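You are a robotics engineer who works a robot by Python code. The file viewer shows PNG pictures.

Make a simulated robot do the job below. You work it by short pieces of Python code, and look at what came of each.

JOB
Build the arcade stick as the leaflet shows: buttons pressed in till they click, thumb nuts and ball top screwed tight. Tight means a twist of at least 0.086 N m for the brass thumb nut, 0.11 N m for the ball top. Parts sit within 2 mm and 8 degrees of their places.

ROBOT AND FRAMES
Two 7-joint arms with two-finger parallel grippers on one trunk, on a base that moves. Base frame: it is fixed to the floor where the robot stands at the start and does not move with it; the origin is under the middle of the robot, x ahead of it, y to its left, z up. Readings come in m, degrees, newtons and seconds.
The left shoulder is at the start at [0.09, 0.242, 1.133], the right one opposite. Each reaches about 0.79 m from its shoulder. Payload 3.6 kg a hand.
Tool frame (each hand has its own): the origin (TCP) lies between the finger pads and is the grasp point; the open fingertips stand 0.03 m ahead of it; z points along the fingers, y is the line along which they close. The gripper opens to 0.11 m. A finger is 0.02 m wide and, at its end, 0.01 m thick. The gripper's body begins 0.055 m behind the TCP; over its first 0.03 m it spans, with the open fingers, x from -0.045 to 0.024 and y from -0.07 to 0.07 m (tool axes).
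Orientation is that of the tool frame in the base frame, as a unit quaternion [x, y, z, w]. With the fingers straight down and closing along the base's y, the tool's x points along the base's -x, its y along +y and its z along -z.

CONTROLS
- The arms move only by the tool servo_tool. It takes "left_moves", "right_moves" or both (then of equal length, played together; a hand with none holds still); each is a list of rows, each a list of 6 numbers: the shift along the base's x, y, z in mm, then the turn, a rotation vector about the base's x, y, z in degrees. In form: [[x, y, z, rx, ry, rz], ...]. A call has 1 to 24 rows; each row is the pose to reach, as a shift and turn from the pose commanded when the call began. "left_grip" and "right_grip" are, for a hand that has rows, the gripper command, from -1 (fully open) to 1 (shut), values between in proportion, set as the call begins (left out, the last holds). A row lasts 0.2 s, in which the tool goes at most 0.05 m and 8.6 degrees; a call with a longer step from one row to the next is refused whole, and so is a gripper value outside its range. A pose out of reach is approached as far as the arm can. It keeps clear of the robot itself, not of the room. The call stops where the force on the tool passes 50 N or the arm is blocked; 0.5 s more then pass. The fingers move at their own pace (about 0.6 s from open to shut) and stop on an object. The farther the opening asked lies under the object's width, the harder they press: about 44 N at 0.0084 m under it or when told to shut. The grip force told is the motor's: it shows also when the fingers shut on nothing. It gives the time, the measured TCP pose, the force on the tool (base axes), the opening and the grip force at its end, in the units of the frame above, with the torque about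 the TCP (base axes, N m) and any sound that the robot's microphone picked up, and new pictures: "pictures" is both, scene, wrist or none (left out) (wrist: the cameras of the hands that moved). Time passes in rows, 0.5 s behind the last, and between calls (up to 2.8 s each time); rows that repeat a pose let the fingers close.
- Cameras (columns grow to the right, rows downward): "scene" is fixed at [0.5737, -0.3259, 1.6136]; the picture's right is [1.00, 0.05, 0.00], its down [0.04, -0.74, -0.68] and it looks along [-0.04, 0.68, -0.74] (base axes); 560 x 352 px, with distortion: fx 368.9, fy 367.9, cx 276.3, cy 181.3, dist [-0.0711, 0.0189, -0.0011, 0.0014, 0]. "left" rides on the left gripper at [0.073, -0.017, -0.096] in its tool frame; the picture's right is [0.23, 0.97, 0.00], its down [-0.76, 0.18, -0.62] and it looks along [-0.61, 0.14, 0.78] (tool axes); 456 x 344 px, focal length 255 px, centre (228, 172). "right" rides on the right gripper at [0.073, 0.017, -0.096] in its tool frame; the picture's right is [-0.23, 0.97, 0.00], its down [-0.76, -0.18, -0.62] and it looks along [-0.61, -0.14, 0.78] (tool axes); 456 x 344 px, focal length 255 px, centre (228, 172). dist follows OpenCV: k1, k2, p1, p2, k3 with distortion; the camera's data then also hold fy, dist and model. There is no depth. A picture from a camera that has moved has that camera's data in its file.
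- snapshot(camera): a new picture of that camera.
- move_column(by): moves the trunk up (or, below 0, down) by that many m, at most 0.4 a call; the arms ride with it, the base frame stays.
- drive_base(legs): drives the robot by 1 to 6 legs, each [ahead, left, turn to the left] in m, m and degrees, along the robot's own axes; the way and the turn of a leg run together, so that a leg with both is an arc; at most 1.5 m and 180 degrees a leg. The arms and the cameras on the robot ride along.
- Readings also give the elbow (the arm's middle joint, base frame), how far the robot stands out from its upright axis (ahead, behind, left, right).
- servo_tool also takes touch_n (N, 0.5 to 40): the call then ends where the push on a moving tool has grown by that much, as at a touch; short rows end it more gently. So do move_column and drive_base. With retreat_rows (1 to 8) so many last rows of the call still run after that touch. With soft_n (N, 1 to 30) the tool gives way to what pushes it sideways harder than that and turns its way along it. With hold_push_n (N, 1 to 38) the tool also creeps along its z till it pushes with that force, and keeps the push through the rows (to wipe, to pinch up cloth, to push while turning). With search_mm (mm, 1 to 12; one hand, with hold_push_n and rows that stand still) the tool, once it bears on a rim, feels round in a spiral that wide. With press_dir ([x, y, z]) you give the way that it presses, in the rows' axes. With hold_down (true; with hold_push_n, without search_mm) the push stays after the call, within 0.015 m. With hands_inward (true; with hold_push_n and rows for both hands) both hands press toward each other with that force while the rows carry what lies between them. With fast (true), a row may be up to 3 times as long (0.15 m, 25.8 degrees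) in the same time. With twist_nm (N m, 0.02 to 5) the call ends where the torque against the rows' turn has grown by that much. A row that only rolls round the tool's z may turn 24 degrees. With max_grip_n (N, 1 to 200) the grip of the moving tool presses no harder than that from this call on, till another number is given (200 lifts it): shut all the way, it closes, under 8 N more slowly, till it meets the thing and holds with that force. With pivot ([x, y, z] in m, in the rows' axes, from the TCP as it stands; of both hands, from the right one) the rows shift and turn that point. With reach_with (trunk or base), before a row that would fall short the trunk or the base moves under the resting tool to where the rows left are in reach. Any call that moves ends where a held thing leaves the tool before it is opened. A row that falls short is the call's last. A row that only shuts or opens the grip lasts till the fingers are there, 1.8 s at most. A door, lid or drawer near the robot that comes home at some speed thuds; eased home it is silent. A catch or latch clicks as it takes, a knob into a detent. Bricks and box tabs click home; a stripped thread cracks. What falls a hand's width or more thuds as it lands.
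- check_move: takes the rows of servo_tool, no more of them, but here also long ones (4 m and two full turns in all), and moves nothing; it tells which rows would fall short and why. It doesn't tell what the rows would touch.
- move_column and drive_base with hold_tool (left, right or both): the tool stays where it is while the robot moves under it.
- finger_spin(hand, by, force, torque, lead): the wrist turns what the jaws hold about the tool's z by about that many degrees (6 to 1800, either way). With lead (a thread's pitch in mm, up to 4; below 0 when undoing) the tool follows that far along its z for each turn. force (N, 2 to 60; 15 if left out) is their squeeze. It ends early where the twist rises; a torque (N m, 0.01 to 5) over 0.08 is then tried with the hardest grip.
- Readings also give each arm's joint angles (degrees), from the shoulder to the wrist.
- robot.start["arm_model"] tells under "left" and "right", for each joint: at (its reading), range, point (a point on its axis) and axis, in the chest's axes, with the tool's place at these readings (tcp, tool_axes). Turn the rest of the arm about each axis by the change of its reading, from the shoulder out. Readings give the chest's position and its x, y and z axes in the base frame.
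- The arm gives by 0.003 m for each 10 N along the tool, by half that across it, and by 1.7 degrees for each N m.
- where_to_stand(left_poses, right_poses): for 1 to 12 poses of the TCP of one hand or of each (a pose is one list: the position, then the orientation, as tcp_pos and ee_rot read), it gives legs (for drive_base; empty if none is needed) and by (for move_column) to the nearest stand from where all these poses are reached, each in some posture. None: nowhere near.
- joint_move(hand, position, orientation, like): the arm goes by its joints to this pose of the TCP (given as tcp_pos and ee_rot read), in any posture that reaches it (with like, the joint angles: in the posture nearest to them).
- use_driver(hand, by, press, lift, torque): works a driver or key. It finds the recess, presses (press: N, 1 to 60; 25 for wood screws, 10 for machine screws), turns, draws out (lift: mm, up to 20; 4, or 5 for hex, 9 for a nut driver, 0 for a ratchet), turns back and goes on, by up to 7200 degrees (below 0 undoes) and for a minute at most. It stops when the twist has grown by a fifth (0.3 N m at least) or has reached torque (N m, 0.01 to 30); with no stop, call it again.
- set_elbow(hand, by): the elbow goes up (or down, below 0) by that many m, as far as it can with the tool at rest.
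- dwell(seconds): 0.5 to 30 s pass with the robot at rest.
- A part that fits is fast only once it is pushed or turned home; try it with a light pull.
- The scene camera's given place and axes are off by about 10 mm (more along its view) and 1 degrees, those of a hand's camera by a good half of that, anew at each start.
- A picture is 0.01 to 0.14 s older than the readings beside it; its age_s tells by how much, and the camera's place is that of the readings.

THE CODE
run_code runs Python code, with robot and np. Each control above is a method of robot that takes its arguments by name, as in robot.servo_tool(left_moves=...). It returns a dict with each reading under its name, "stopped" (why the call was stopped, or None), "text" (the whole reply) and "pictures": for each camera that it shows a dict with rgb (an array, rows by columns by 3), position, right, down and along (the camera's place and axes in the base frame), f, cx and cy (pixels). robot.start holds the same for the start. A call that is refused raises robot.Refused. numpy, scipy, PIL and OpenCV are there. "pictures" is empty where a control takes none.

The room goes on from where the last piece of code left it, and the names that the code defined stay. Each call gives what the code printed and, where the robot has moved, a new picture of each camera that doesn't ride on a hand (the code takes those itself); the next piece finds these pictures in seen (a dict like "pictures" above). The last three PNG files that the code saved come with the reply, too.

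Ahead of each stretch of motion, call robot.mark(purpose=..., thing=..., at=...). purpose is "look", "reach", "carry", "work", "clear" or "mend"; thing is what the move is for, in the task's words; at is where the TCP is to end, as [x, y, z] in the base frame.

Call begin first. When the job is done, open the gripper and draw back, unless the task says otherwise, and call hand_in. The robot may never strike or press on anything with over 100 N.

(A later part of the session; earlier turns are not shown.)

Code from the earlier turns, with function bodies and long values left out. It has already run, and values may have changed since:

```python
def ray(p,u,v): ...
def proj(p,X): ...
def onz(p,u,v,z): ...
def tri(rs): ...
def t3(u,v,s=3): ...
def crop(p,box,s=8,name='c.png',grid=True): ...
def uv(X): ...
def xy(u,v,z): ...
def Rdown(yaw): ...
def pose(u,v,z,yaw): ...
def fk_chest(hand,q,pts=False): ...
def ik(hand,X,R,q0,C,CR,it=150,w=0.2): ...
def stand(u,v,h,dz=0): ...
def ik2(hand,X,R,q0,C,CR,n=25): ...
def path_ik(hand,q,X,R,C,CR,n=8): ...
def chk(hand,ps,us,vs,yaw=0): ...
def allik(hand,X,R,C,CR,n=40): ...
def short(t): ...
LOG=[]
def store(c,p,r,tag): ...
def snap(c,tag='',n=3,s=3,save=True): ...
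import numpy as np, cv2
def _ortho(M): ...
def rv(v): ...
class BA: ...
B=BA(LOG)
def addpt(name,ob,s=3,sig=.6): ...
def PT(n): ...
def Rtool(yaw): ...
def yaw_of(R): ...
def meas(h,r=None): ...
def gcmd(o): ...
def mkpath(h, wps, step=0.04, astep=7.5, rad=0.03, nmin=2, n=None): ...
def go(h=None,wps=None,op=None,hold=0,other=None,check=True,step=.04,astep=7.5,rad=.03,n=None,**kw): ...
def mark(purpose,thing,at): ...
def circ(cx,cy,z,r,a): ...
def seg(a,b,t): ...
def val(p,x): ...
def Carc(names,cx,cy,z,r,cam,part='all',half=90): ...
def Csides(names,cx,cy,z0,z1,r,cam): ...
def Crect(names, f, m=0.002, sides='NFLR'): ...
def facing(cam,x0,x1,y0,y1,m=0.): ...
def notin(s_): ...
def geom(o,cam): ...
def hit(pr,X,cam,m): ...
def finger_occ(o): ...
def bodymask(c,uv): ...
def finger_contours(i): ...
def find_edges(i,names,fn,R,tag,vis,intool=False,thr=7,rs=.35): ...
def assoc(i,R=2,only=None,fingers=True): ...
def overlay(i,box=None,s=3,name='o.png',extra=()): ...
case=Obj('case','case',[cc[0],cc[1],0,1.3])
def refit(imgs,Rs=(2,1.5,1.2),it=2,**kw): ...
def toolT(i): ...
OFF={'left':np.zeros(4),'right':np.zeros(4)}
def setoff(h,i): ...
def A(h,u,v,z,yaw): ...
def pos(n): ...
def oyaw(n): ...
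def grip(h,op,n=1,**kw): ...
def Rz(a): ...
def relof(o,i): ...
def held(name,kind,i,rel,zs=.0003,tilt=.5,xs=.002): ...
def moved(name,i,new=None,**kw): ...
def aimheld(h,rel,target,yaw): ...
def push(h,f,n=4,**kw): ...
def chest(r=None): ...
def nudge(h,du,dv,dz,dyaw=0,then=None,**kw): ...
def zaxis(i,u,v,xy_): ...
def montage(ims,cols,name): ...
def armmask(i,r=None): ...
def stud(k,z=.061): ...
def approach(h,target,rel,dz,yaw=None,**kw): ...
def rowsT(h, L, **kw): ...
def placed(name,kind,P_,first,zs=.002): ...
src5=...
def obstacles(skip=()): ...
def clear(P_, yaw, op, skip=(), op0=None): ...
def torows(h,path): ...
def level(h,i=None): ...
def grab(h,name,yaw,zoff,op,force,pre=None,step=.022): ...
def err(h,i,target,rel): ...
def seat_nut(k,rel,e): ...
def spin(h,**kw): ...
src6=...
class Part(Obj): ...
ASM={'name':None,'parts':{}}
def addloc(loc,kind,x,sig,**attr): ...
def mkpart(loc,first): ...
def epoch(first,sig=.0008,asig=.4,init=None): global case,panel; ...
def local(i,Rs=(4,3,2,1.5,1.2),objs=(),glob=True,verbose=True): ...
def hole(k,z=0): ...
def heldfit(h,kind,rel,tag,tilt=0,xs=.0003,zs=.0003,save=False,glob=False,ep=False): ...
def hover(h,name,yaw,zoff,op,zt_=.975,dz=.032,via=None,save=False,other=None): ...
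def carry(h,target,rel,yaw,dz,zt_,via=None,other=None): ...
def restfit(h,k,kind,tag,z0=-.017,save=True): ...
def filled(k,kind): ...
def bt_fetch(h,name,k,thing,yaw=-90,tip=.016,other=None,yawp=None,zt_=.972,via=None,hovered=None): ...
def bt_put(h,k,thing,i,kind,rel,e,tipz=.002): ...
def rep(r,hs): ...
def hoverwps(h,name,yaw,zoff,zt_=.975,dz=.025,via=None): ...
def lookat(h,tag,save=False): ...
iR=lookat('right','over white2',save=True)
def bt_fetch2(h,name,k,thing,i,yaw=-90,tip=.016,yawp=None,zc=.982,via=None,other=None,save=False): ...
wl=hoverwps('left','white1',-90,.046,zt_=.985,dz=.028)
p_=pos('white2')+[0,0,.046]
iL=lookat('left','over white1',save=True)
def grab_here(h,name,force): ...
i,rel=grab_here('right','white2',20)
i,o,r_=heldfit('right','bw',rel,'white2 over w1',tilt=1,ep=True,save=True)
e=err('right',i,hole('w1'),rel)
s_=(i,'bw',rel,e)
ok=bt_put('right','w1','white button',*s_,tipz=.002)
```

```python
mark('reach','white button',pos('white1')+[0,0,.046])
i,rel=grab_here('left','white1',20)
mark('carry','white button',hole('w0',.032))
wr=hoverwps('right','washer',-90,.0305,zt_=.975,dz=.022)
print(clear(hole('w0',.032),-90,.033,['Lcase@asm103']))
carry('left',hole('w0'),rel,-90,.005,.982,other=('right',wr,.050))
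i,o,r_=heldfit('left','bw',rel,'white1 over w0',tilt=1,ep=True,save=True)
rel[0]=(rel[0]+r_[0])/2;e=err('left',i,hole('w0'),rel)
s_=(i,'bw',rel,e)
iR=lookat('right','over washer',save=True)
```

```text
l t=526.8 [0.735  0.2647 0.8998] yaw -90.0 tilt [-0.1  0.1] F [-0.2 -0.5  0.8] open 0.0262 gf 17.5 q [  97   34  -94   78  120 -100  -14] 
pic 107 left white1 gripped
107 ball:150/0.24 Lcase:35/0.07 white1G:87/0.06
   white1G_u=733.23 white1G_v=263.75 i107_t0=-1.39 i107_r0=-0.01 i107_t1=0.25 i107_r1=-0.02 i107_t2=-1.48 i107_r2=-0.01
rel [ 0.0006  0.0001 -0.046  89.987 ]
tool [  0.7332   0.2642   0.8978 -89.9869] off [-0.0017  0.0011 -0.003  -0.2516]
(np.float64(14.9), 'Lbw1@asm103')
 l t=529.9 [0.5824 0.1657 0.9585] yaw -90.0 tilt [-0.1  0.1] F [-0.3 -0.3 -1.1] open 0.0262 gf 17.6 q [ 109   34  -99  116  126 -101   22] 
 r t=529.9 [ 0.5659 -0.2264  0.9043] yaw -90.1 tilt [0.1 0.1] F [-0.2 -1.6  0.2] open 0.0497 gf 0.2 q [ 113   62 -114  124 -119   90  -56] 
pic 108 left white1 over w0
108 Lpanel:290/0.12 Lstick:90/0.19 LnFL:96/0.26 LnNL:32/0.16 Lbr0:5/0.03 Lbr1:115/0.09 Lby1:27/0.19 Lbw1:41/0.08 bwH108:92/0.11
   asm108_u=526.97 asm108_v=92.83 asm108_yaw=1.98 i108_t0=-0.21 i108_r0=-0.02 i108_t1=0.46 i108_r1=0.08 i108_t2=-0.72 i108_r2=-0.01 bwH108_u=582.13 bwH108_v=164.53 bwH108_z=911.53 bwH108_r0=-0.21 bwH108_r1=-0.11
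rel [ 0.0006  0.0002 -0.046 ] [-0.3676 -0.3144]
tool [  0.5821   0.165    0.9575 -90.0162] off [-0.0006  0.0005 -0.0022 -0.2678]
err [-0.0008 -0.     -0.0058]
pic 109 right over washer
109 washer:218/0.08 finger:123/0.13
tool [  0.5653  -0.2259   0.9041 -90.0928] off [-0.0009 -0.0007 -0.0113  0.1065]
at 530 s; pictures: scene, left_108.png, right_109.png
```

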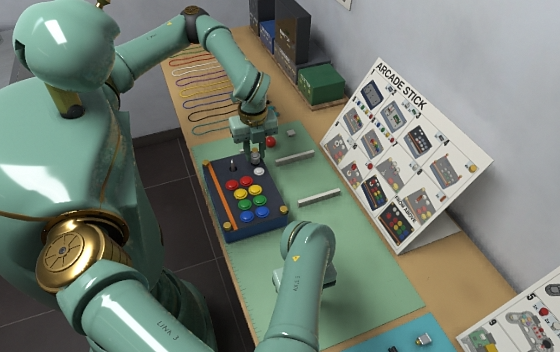

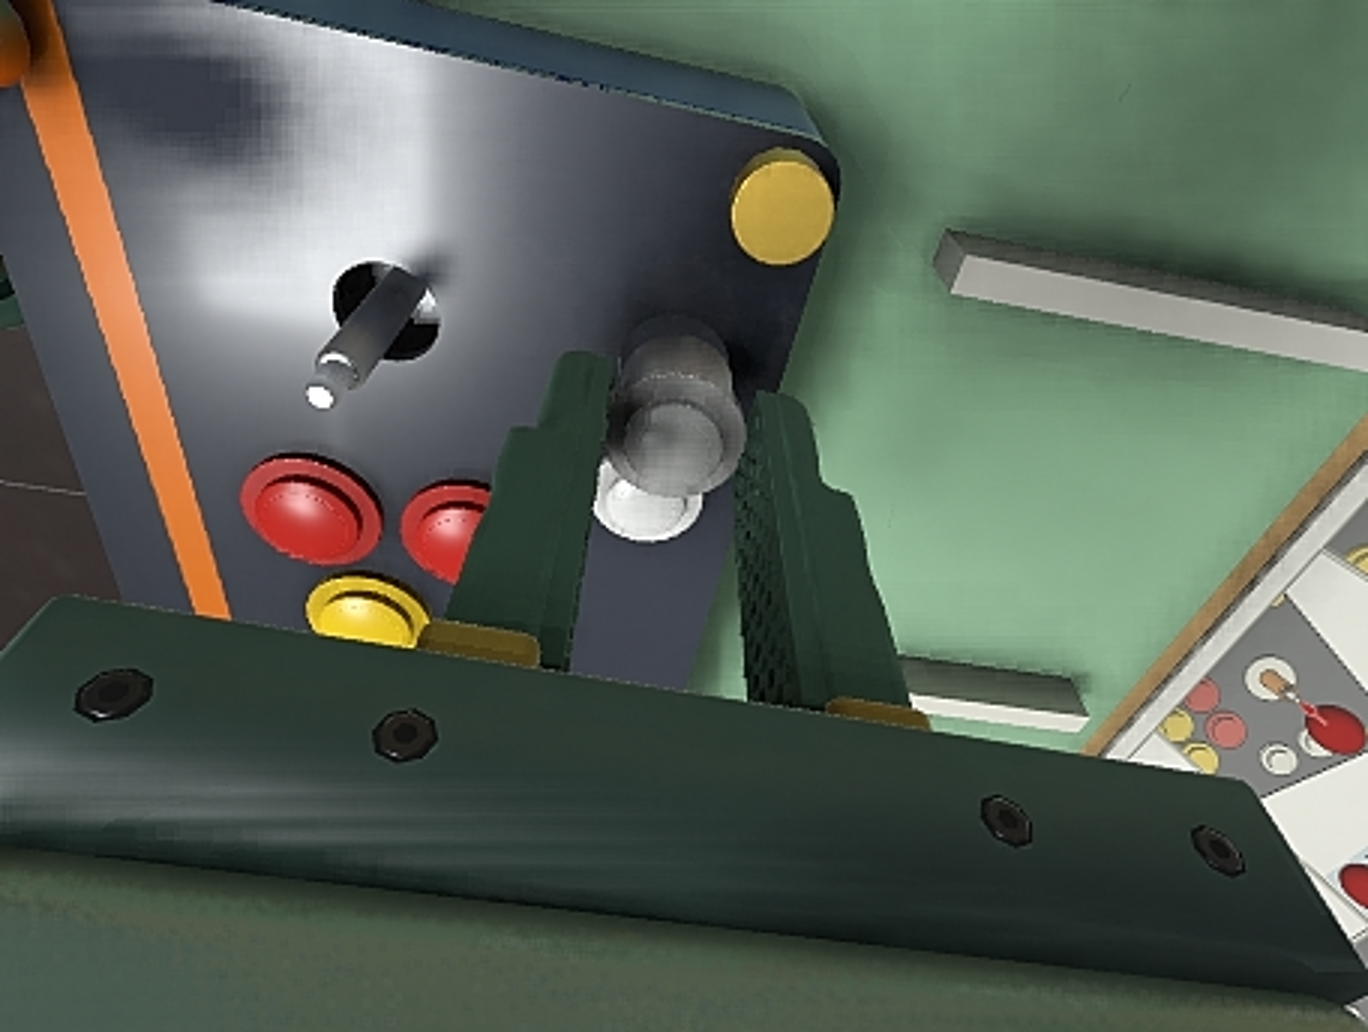

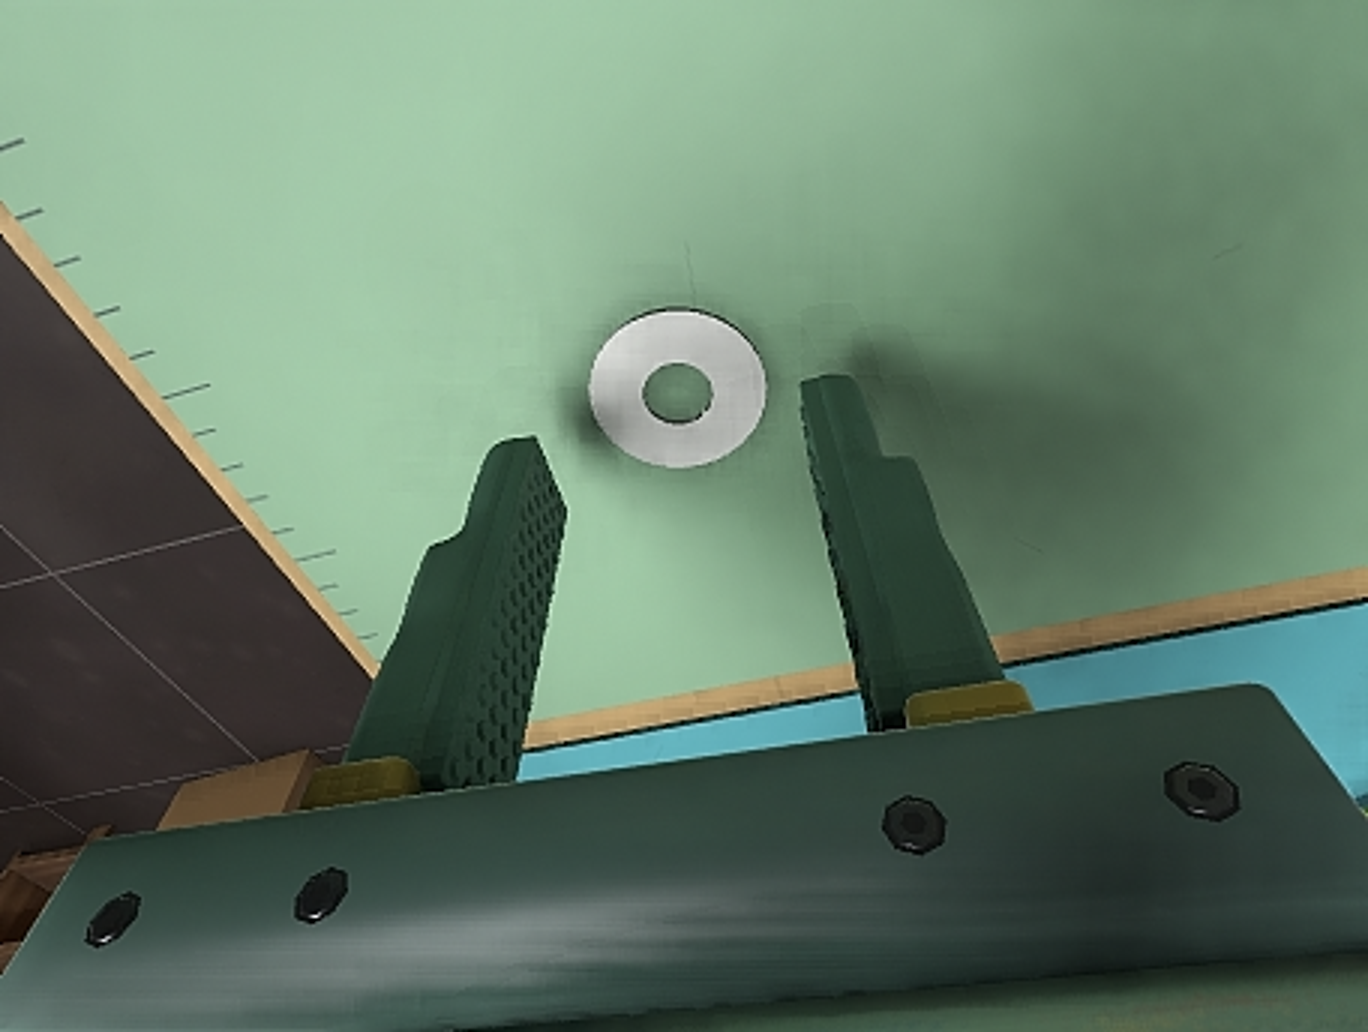

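```python
ok=bt_put('left','w0','white button',*s_,tipz=.002)
print(ok)
```

```text
l t=531.6 [0.581  0.1656 0.9369] yaw -90.1 tilt [-0.1  0.2] F [-0.2  0.6 -0.4] open 0.0262 gf 17.6 q [107  34 -99 116 122 -99  22] 
 l t=532.2 [0.5815 0.1655 0.9364] yaw -90.0 tilt [-0.1  0.2] F [-0.8  0.5 -0.2] open 0.0331 gf 0.1 q [107  34 -99 116 122 -99  22] 
pic 110 left let go
 l t=533.2 [0.5811 0.1655 0.9526] yaw -90.0 tilt [-0.1  0.1] F [-0.6  0.9  0.4] open 0.0331 gf 0.0 q [ 109   34  -99  116  125 -100   22] 
pic 111 left rest
111 Lpanel:278/0.14 Lstick:93/0.13 LnFL:106/0.27 Lby0:5/0.04 Lbr1:96/0.11 Lby1:7/0.10 Lbw1:95/0.21 bwR111:108/0.23 finger:62/0.16
tool [  0.5813   0.1654   0.9507 -90.0107] off [-0.0007  0.0009 -0.0032 -0.2624]
button [ 0.0559  0.0707 -0.0183] rim gap mm 1.69
 l t=533.8 [0.5817 0.1656 0.9524] yaw -90.0 tilt [-0.1  0.1] F [-0.1 -1.6 -1.1] open 0.0001 gf 32.6 q [ 109   34  -99  116  125 -100   22] 
 l t=535.5 [0.581  0.1638 0.9452] yaw -90.0 tilt [-0.1  0.2] F [-0.1  0.3  2.7] open 0.0001 gf 32.7 q [ 108   34  -99  116  124 -100   22] heard: snap | stopped in row 5 (left hand): the force on the tool changed 
pic 112 left pressed w0
112 Lpanel:281/0.19 Lstick:106/0.17 LnFL:110/0.26 Lbr0:88/0.10 Lby0:12/0.12 Lbr1:122/0.18 Lby1:36/0.09
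tool [  0.582    0.164    0.944  -90.0391] off [ 0.0001  0.0004 -0.0045 -0.2907]
== fingertip over panel mm 8.3 snap
True
at 535 s; pictures: scene
```

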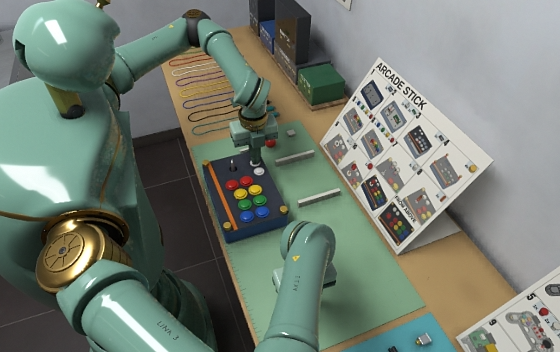

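```python
mark('reach','orange sleeve',pos('sleeve')+[0,0,.051])
OFF['left'][:3]=[-.001,.0008,-.003]
go('left',hoverwps('left','sleeve',-90,.051,zt_=.975,dz=.030),op=.030,rad=.03)
iL=snap('left','over sleeve',save=True);local(iL,objs=['sleeve'],glob=False,Rs=(4,3,2,1.5,1.2));setoff('left',iL)
overlay(iL,(160,60,300,200),7,'ov.png')
```

```text
l t=537.5 [0.6565 0.3308 0.9315] yaw -90.1 tilt [-0.2  0. ] F [-0.3 -0.4  0.8] open 0.0301 gf 0.1 q [ 102   54  -95  102  122 -104   -9] 
pic 113 left over sleeve
113 ball:109/0.31 sleeve:146/0.08 Lcase:108/0.14 finger:110/0.14
   sleeve_u=655.50 sleeve_v=329.10 i113_t0=-0.28 i113_r0=0.02 i113_t1=0.34 i113_r1=0.05 i113_t2=-0.76 i113_r2=0.03
tool [  0.656    0.33     0.9311 -90.0756] off [-0.0008  0.001  -0.0047 -0.3663]
at 537 s; pictures: scene, left_113.png, ov.png
```

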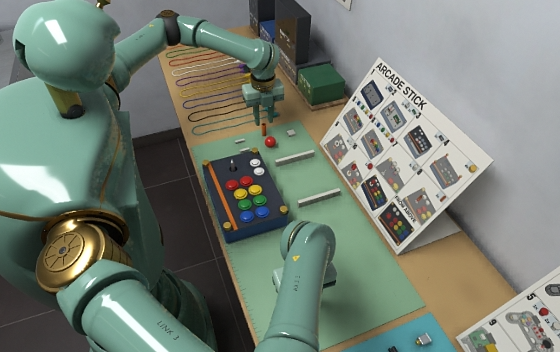

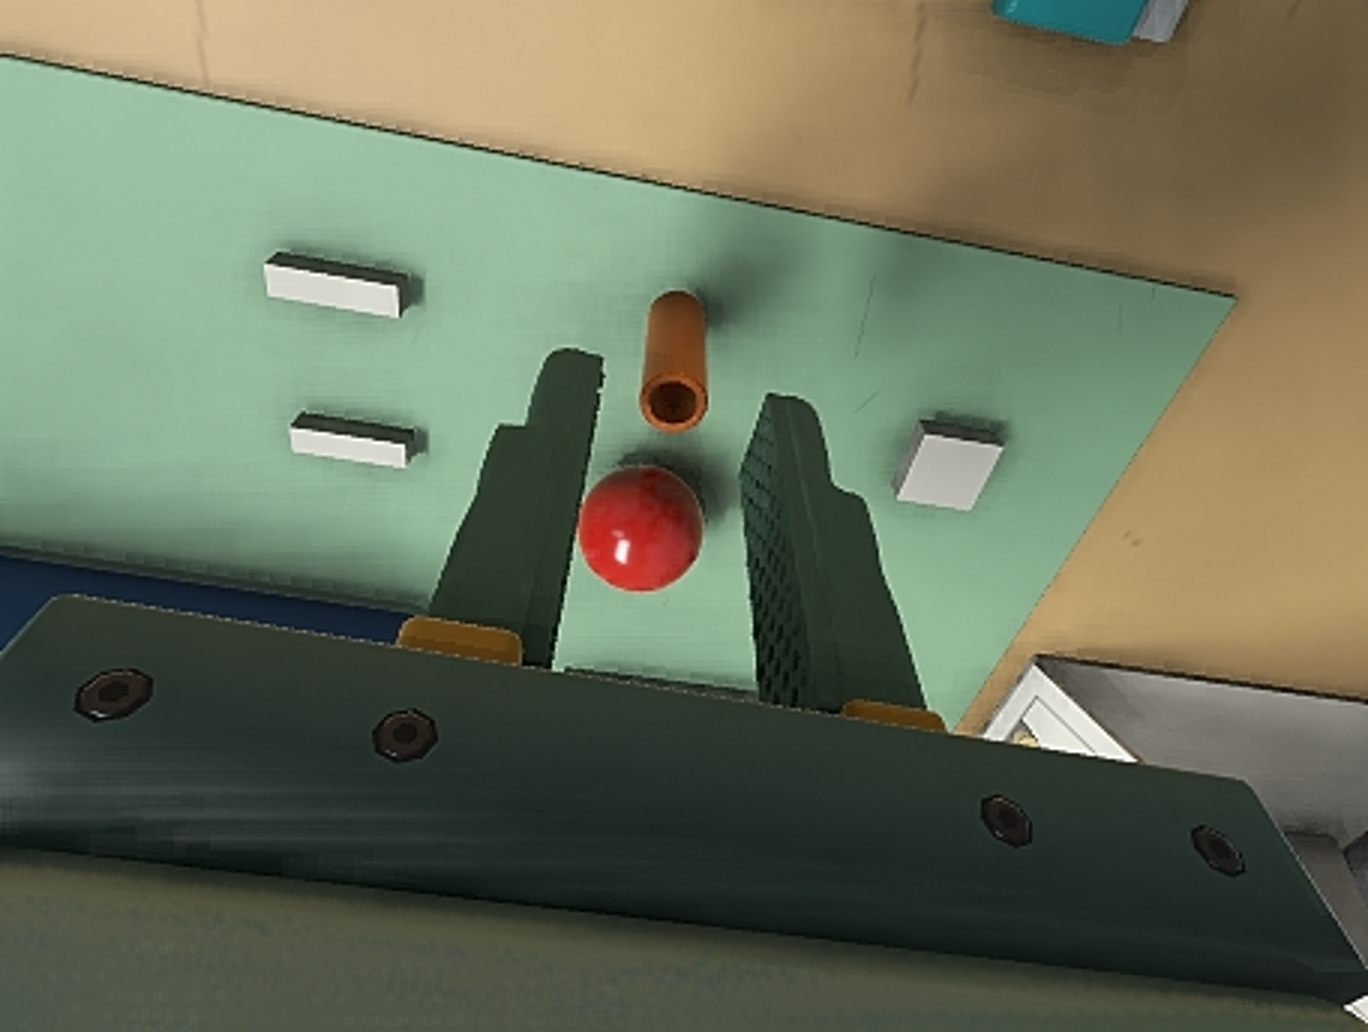

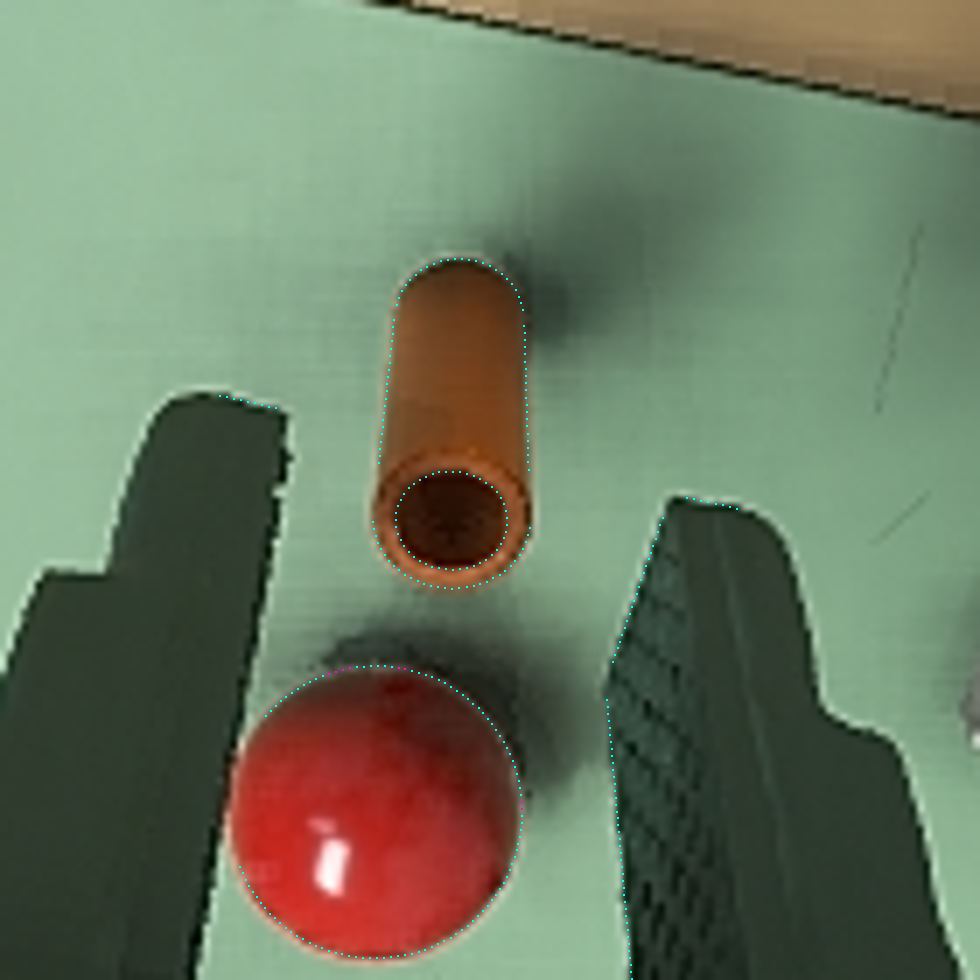

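```python
level('left',iL)
i,rel=grab('left','sleeve',-90,.051,.030,14)
def shaft(z): return ASM['parts']['Lstick'].W([0,0,z])
tip=shaft(B.p['sk_h2']);print('tip',tip)
mark('carry','orange sleeve',tip+[0,0,0.0])
carry('left',tip,rel,-90,.004,1.006)
i,o,r_=heldfit('left','sleeve',rel,'sleeve over shaft',tilt=1,ep=True,save=True)
tip=shaft(B.p['sk_h2']);e=err('left',i,tip,r_);print(tip,o.T()[0])
overlay(i,(170,60,290,200),8,'ov.png')
```

```text
levelling by [-0.12 -0.21 -0.  ]
clearance (np.float64(28.9), 'ball')
 l t=538.6 [0.6551 0.3293 0.9019] yaw -90.1 tilt [ 0.3 -0.1] F [0.4 0.  0.1] open 0.0301 gf 0.0 q [  98   53  -95  102  117 -100  -10] 
 l t=540.2 [0.6554 0.3295 0.9023] yaw -90.1 tilt [ 0.2 -0. ] F [-0.3 -0.3  1.3] open 0.0134 gf 12.3 q [  98   53  -95  102  118 -100  -10] 
pic 114 left sleeve gripped
114 ball:36/0.11 sleeveG:81/0.15
   sleeveG_u=655.67 sleeveG_v=329.07 i114_t0=-0.44 i114_r0=0.01 i114_t1=-0.08 i114_r1=0.11 i114_t2=-0.42 i114_r2=-0.01
rel [-0.0004  0.     -0.051  90.0535]
tool [  0.6556   0.3286   0.9028 -90.0535] off [-0.0007  0.0006 -0.0047 -0.4199]
tip [0.5198 0.1624 0.941 ]
 l t=542.6 [0.5192 0.1617 0.9966] yaw -90.1 tilt [0.1 0.1] F [-0.1  1.2  0.3] open 0.0134 gf 12.7 q [ 117   35  -97  128  132 -101   33] 
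pic 115 left sleeve over shaft
115 Lpanel:406/0.21 Lstick:36/0.26 LnFL:80/0.26 LnNL:90/0.18 Lbr0:6/0.10 Lby0:22/0.12 Lbg0:34/0.07 Lby1:9/0.19 Lbw1:61/0.28 Lbw0:92/0.20 sleeveH115:92/0.11
   asm115_u=527.13 asm115_v=92.55 asm115_yaw=1.98 i115_t0=-0.17 i115_r0=-0.05 i115_t1=0.27 i115_r1=0.13 i115_t2=-1.33 i115_r2=-0.00 sleeveH115_u=520.30 sleeveH115_v=162.04 sleeveH115_z=944.90 sleeveH115_r0=0.02 sleeveH115_r1=-0.53
rel [-0.0004  0.0002 -0.0509] [-0.037 -0.527]
tool [  0.5201   0.1616   0.9958 -89.9825] off [-0.0004  0.0001 -0.0049 -0.4023]
err [-0.0003  0.0001 -0.0039]
[0.52   0.1622 0.941 ] [0.5203 0.162  0.9449]
at 543 s; pictures: scene, left_115.png, ov.png
```

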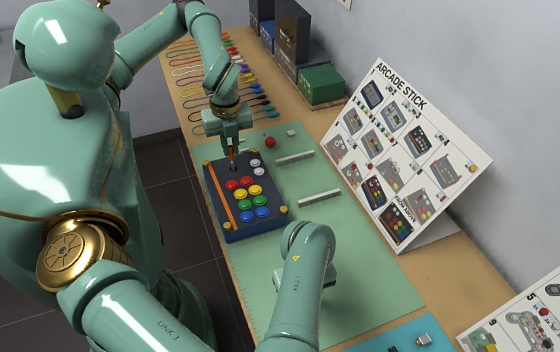

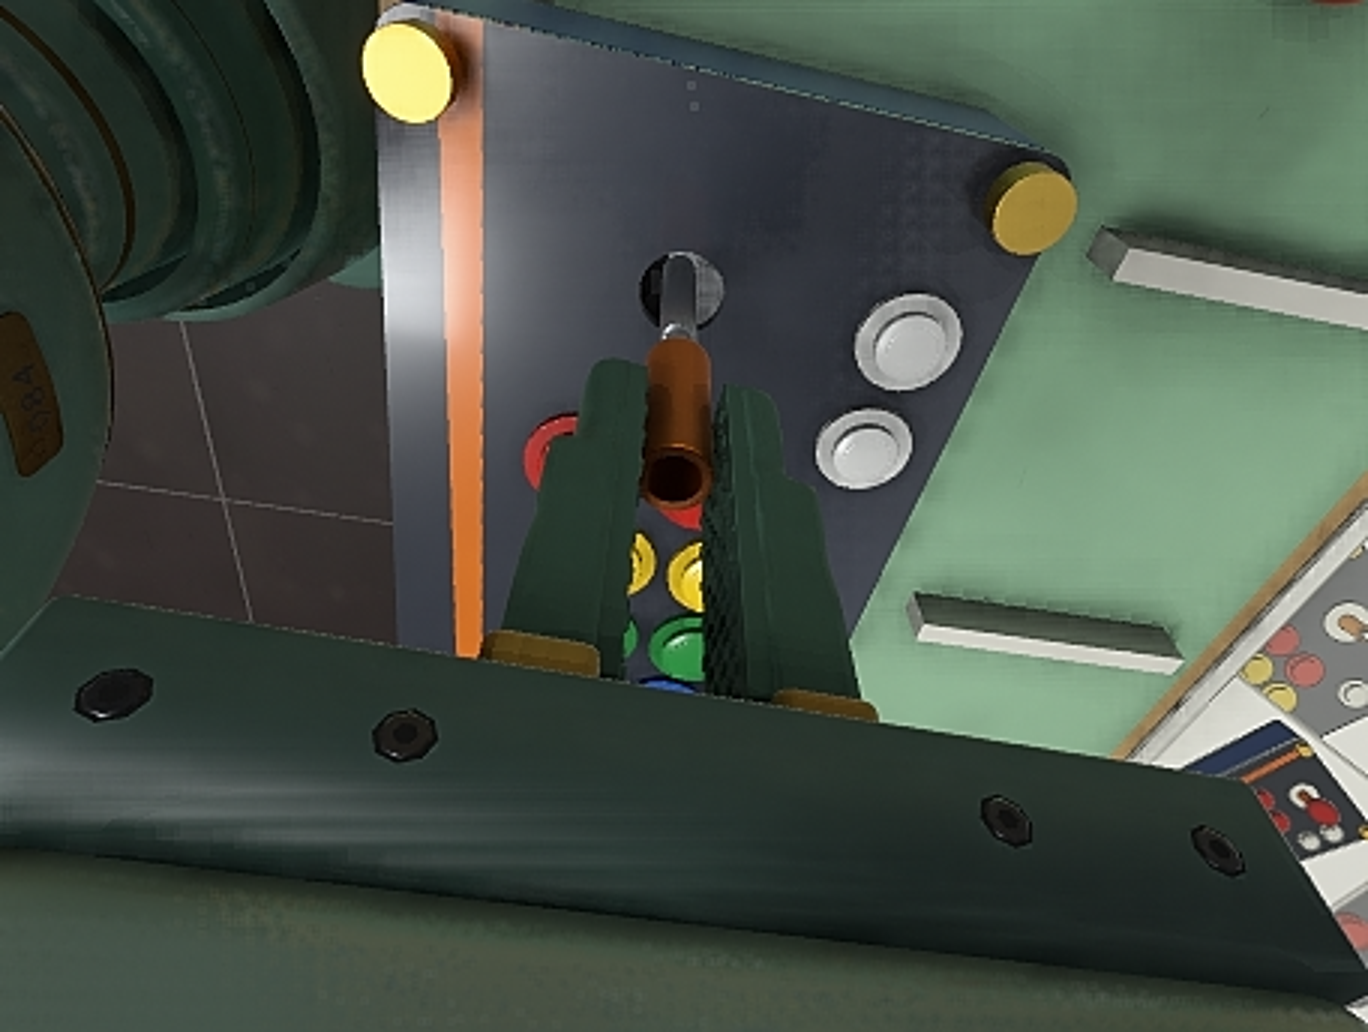

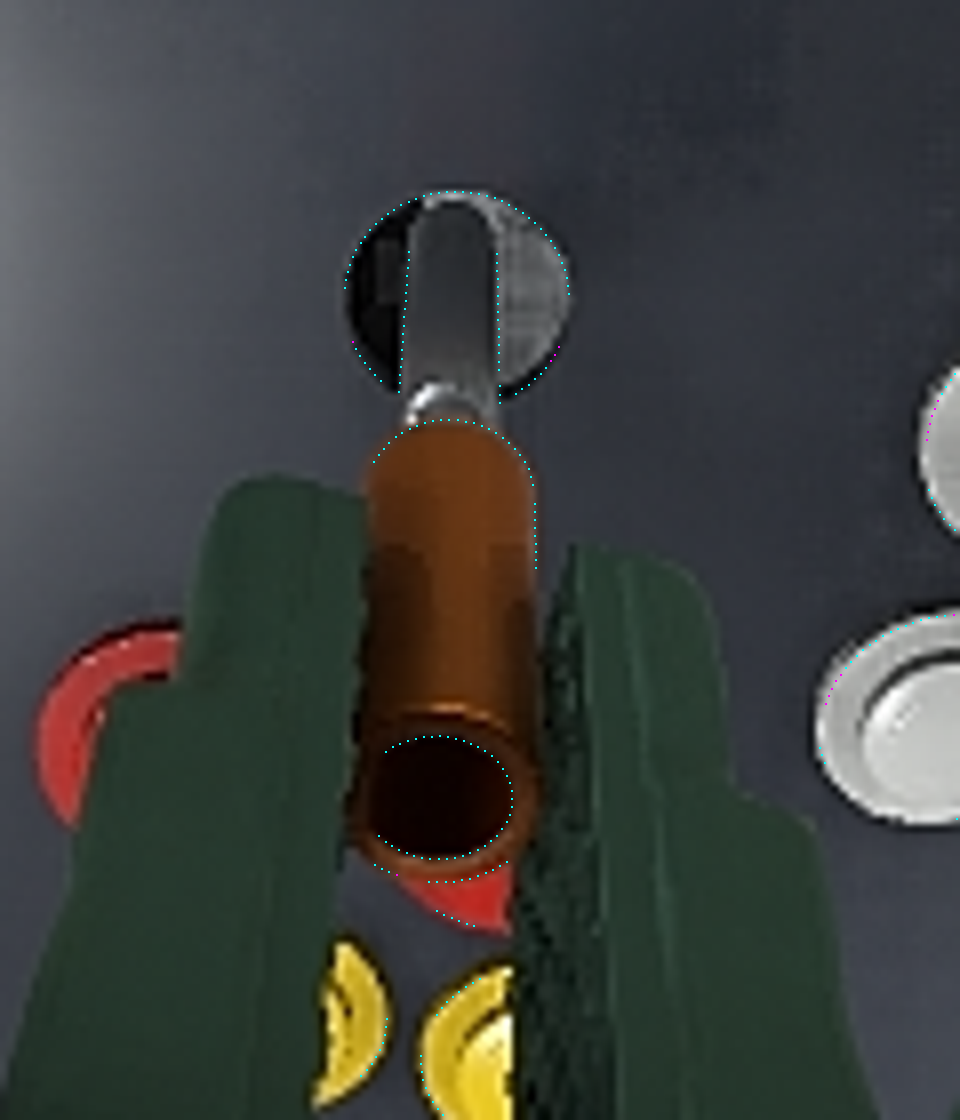

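```python
srel=r_.copy()
bot=shaft(B.p['sk_h'])[2];print('block top',bot)
r=nudge('left',e[0],e[1],-.002,0,then=-(o.T()[0][2]-.002-bot),st=.004,touch_n=3)
print(r['text'][-300:])
i,o,r_=heldfit('left','sleeve',srel,'sleeve down',tilt=1,ep=True,save=True,zs=.001)
print('sleeve bottom over block',o.T()[0]-shaft(B.p['sk_h']))
```

```text
block top 0.8888381523321157
 l t=546.0 [0.5186 0.162  0.9418] yaw -90.1 tilt [ 0.2 -0. ] F [ 0.3 -0.8  0.7] open 0.0134 gf 11.9 q [ 109   35 -100  129  121  -98   33] 
about the tool's z of: [240.0, -170.0]
trunk travel left (down, up): [-0.259, 0.504]
robot x, y, heading: [0.1211, 0.1037, 21.8]
stands out: [0.475, 0.297, 0.463, 0.577]
chest position: [0.1811, 0.1282, 1.1451]
chest axes: [[0.9113, 0.3664, -0.1877], [-0.373, 0.9278, 0.0001], [0.1742, 0.07, 0.9822]]
pic 116 left sleeve down
116 Lpanel:330/0.13 Lstick:22/0.27 LnFL:116/0.34 LnNL:132/0.16 Lbr0:40/0.07 Lbw1:56/0.21 Lbw0:113/0.22 sleeveH116:31/0.07
   asm116_u=526.68 asm116_v=92.46 asm116_yaw=2.05 i116_t0=0.45 i116_r0=-0.16 i116_t1=0.09 i116_r1=0.21 i116_t2=-1.50 i116_r2=0.00 sleeveH116_u=518.99 sleeveH116_v=161.88 sleeveH116_z=889.55 sleeveH116_r0=-0.23 sleeveH116_r1=-0.21
rel [-0.0004  0.     -0.051 ] [-0.092 -0.237]
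tool [  0.519    0.1616   0.9406 -90.0252] off [-0.0012  0.     -0.0041 -0.4451]
sleeve bottom over block [-0.0005 -0.0002  0.0007]
at 546 s; pictures: scene, left_116.png
```

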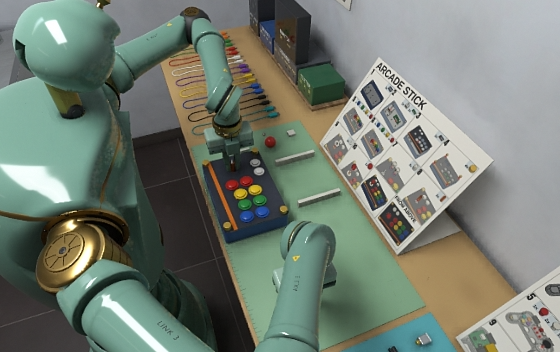

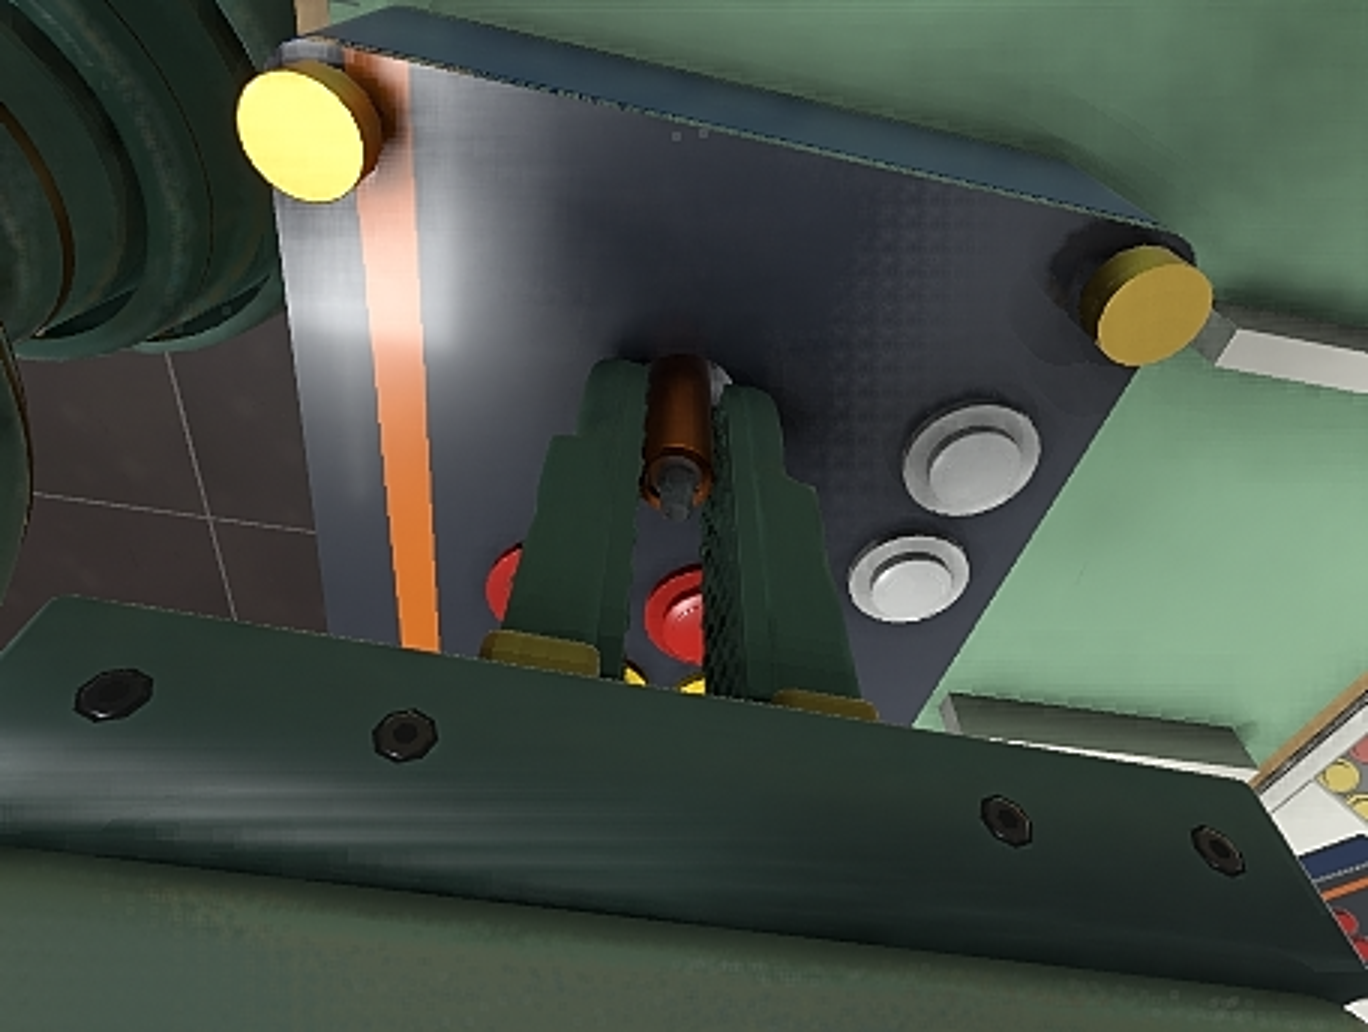

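```python
mark('work','orange sleeve',shaft(B.p['sk_h'])+[0,0,.051])
r=nudge('left',.0003,0,-.001,0,then=-.002,st=.001,touch_n=3)
i,o,r_=heldfit('left','sleeve',srel,'sleeve home',tilt=1,ep=True,save=False,zs=.001)
print('sleeve bottom over block',o.T()[0]-shaft(B.p['sk_h']))
```

```text
l t=547.0 [0.5198 0.1616 0.9412] yaw -90.1 tilt [ 0.2 -0. ] F [-0.8  0.3  1.6] open 0.0134 gf 12.3 q [ 108   35 -100  129  121  -98   33] stopped in row 2 (left hand): the force on the tool changed 
pic 117 left sleeve home
117 Lpanel:330/0.14 Lstick:19/0.30 LnFL:115/0.34 LnNL:131/0.20 Lbr0:38/0.13 Lbw1:54/0.17 Lbw0:114/0.24 sleeveH117:9/0.13
   asm117_u=526.91 asm117_v=92.21 asm117_yaw=2.02 i117_t0=-0.22 i117_r0=-0.14 i117_t1=0.25 i117_r1=0.20 i117_t2=-1.92 i117_r2=-0.00 sleeveH117_u=519.92 sleeveH117_v=161.53 sleeveH117_z=888.92 sleeveH117_r0=-0.11 sleeveH117_r1=0.35
rel [-0.0003 -0.     -0.0508] [0.0338 0.2552]
tool [  0.52     0.1613   0.9398 -90.046 ] off [-0.0005 -0.0003 -0.0055 -0.4659]
sleeve bottom over block [ 0.0002 -0.0003  0.0001]
at 547 s; pictures: scene
```

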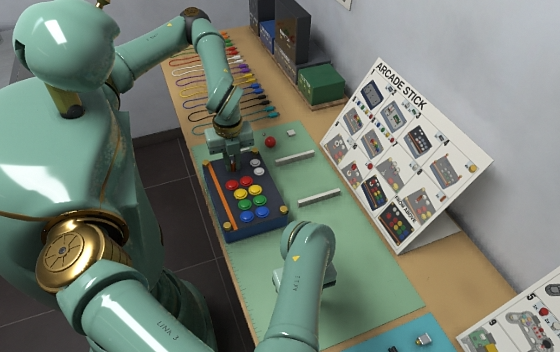

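```python
mark('clear','orange sleeve',shaft(B.p['sk_h2'])+[0,0,.04])
grip('left',.026,max_grip_n=200)
OFF['left'][:3]=[-.0008,.0008,-.0042]
# sleeve becomes part of the assembly
Ls=ASM['parts']['Lstick'];lp=case.L(Ls.W([0,0,B.p['sk_h']]));print(lp)
addloc('Lsleeve','sleeve',[lp[0],lp[1],Ls.W([0,0,B.p['sk_h']])[2]-B.p['zt'],0],(.0004,.0004,.001,0));mkpart('Lsleeve',len(LOG))
mark('reach','dust washer',pos('washer')+[0,0,.0305])
level('right',iR)
go('left',hoverwps('left','ball',-90,.038,zt_=.99,dz=.034),op=.048,rad=.02,other=('right',[A('right',*(pos('washer')+[0,0,.034]),-90)],.050))
iL=snap('left','over ball',save=True);local(iL,objs=['ball'],glob=False,Rs=(4,3,2,1.5,1.2));setoff('left',iL)
iR=lookat('right','at washer',save=True);print(pos('washer'))
```

```text
l t=547.6 [0.52   0.1618 0.9412] yaw -90.1 tilt [0. 0.] F [ 0.2 -0.1 -0.1] open 0.0264 gf 0.0 q [ 109   35 -100  129  121  -98   33] 
[-0.0047  0.0698  0.0371]
levelling by [-0.05  0.12  0.  ]
 l t=549.8 [0.6594 0.2754 0.9244] yaw -90.1 tilt [0.2 0.1] F [ 0.7 -0.1  0.3] open 0.0483 gf 0.1 q [ 101   46  -96  102  121 -102   -2] 
 r t=549.8 [ 0.5665 -0.2259  0.8858] yaw -90.1 tilt [0.1 0.1] F [-0.7  0.3 -0.4] open 0.0497 gf 0.0 q [ 111   62 -115  123 -121   88  -55] 
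pic 118 left over ball
118 ball:150/0.17 Lcase:85/0.16 Lpanel:43/0.15 finger:205/0.19
   ball_u=659.39 ball_v=274.15 i118_t0=0.01 i118_r0=-0.02 i118_t1=-0.20 i118_r1=-0.01 i118_t2=-1.49 i118_r2=0.02
tool [  0.6598   0.2745   0.9228 -90.04  ] off [ 0.0007  0.0004 -0.0051 -0.5059]
pic 119 right at washer
119 washer:223/0.09 finger:116/0.17
tool [  0.5661  -0.2252   0.8858 -90.1397] off [-0.0006 -0.0008 -0.0113 -0.0331]
[ 0.5658 -0.2251  0.8518]
at 550 s; pictures: scene, left_118.png, right_119.png
```

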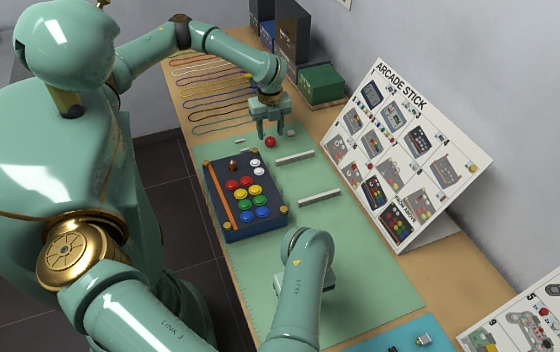

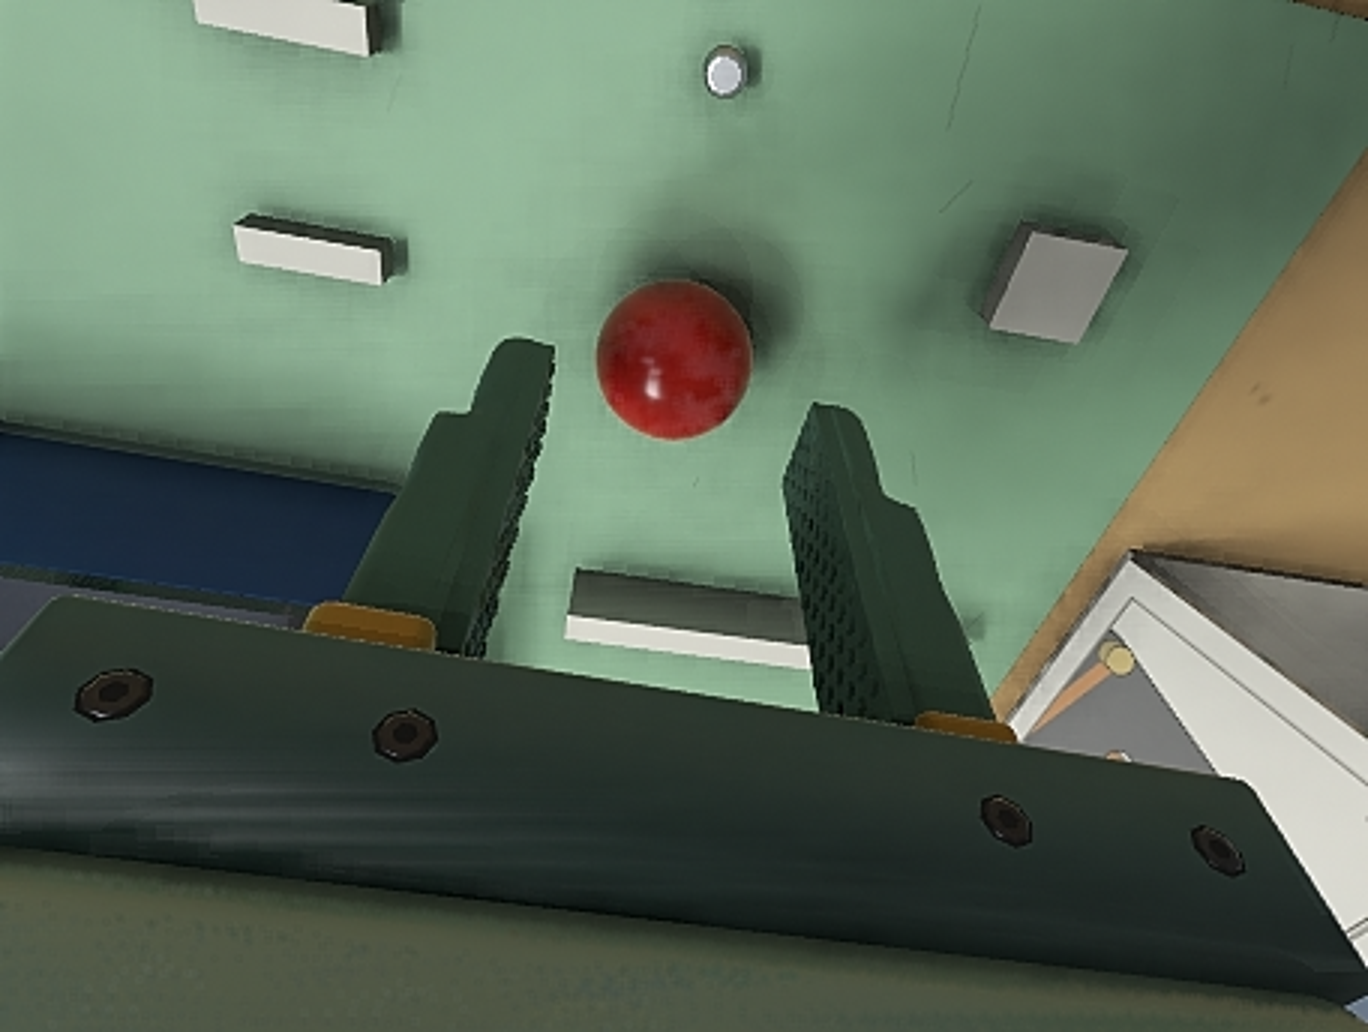

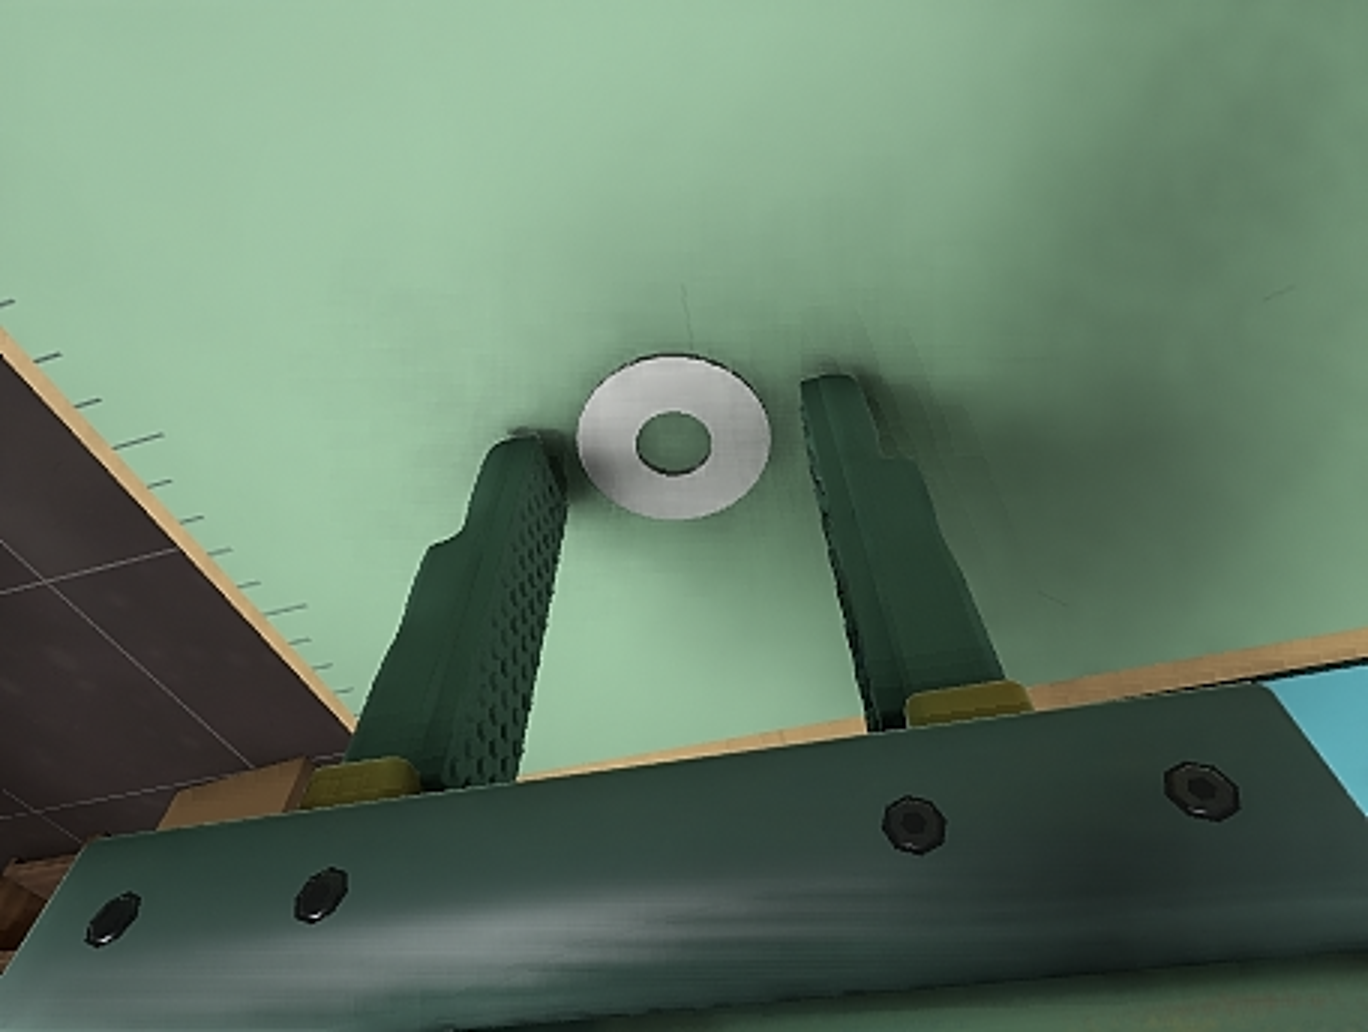

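```python
d=pos('washer')-B.tool(iR)[0]
r=nudge('right',d[0],d[1],-.002,0,then=-.004,st=.001,touch_n=2)
i,rel=grab_here('right','washer',12)
print(B.tool(i)[0])
overlay(i,(150,90,300,200),7,'ov.png')
```

```text
r t=551.2 [ 0.5659 -0.2255  0.8833] yaw -90.1 tilt [0. 0.] F [-0.8 -0.6  1.1] open 0.0498 gf 0.9 q [ 110   61 -115  123 -121   87  -54] stopped in row 4 (right hand): the force on the tool changed
 r t=552.5 [ 0.5659 -0.2242  0.8843] yaw -90.1 tilt [-0.1 -0.1] F [0.5 0.2 1.5] open 0.0345 gf 11.8 q [ 110   61 -115  123 -121   87  -54] 
pic 120 right washer gripped
120 washerG:170/0.31
   washerG_u=565.39 washerG_v=-226.76 i120_t0=0.07 i120_r0=-0.01 i120_t1=0.27 i120_r1=0.03 i120_t2=0.13 i120_r2=0.00
rel [ 0.0025 -0.0005 -0.0317 90.0907]
tool [  0.5659  -0.2242   0.8834 -90.0908] off [-0.0005  0.     -0.0112  0.0157]
[ 0.5659 -0.2242  0.8834]
at 553 s; pictures: scene, ov.png
```

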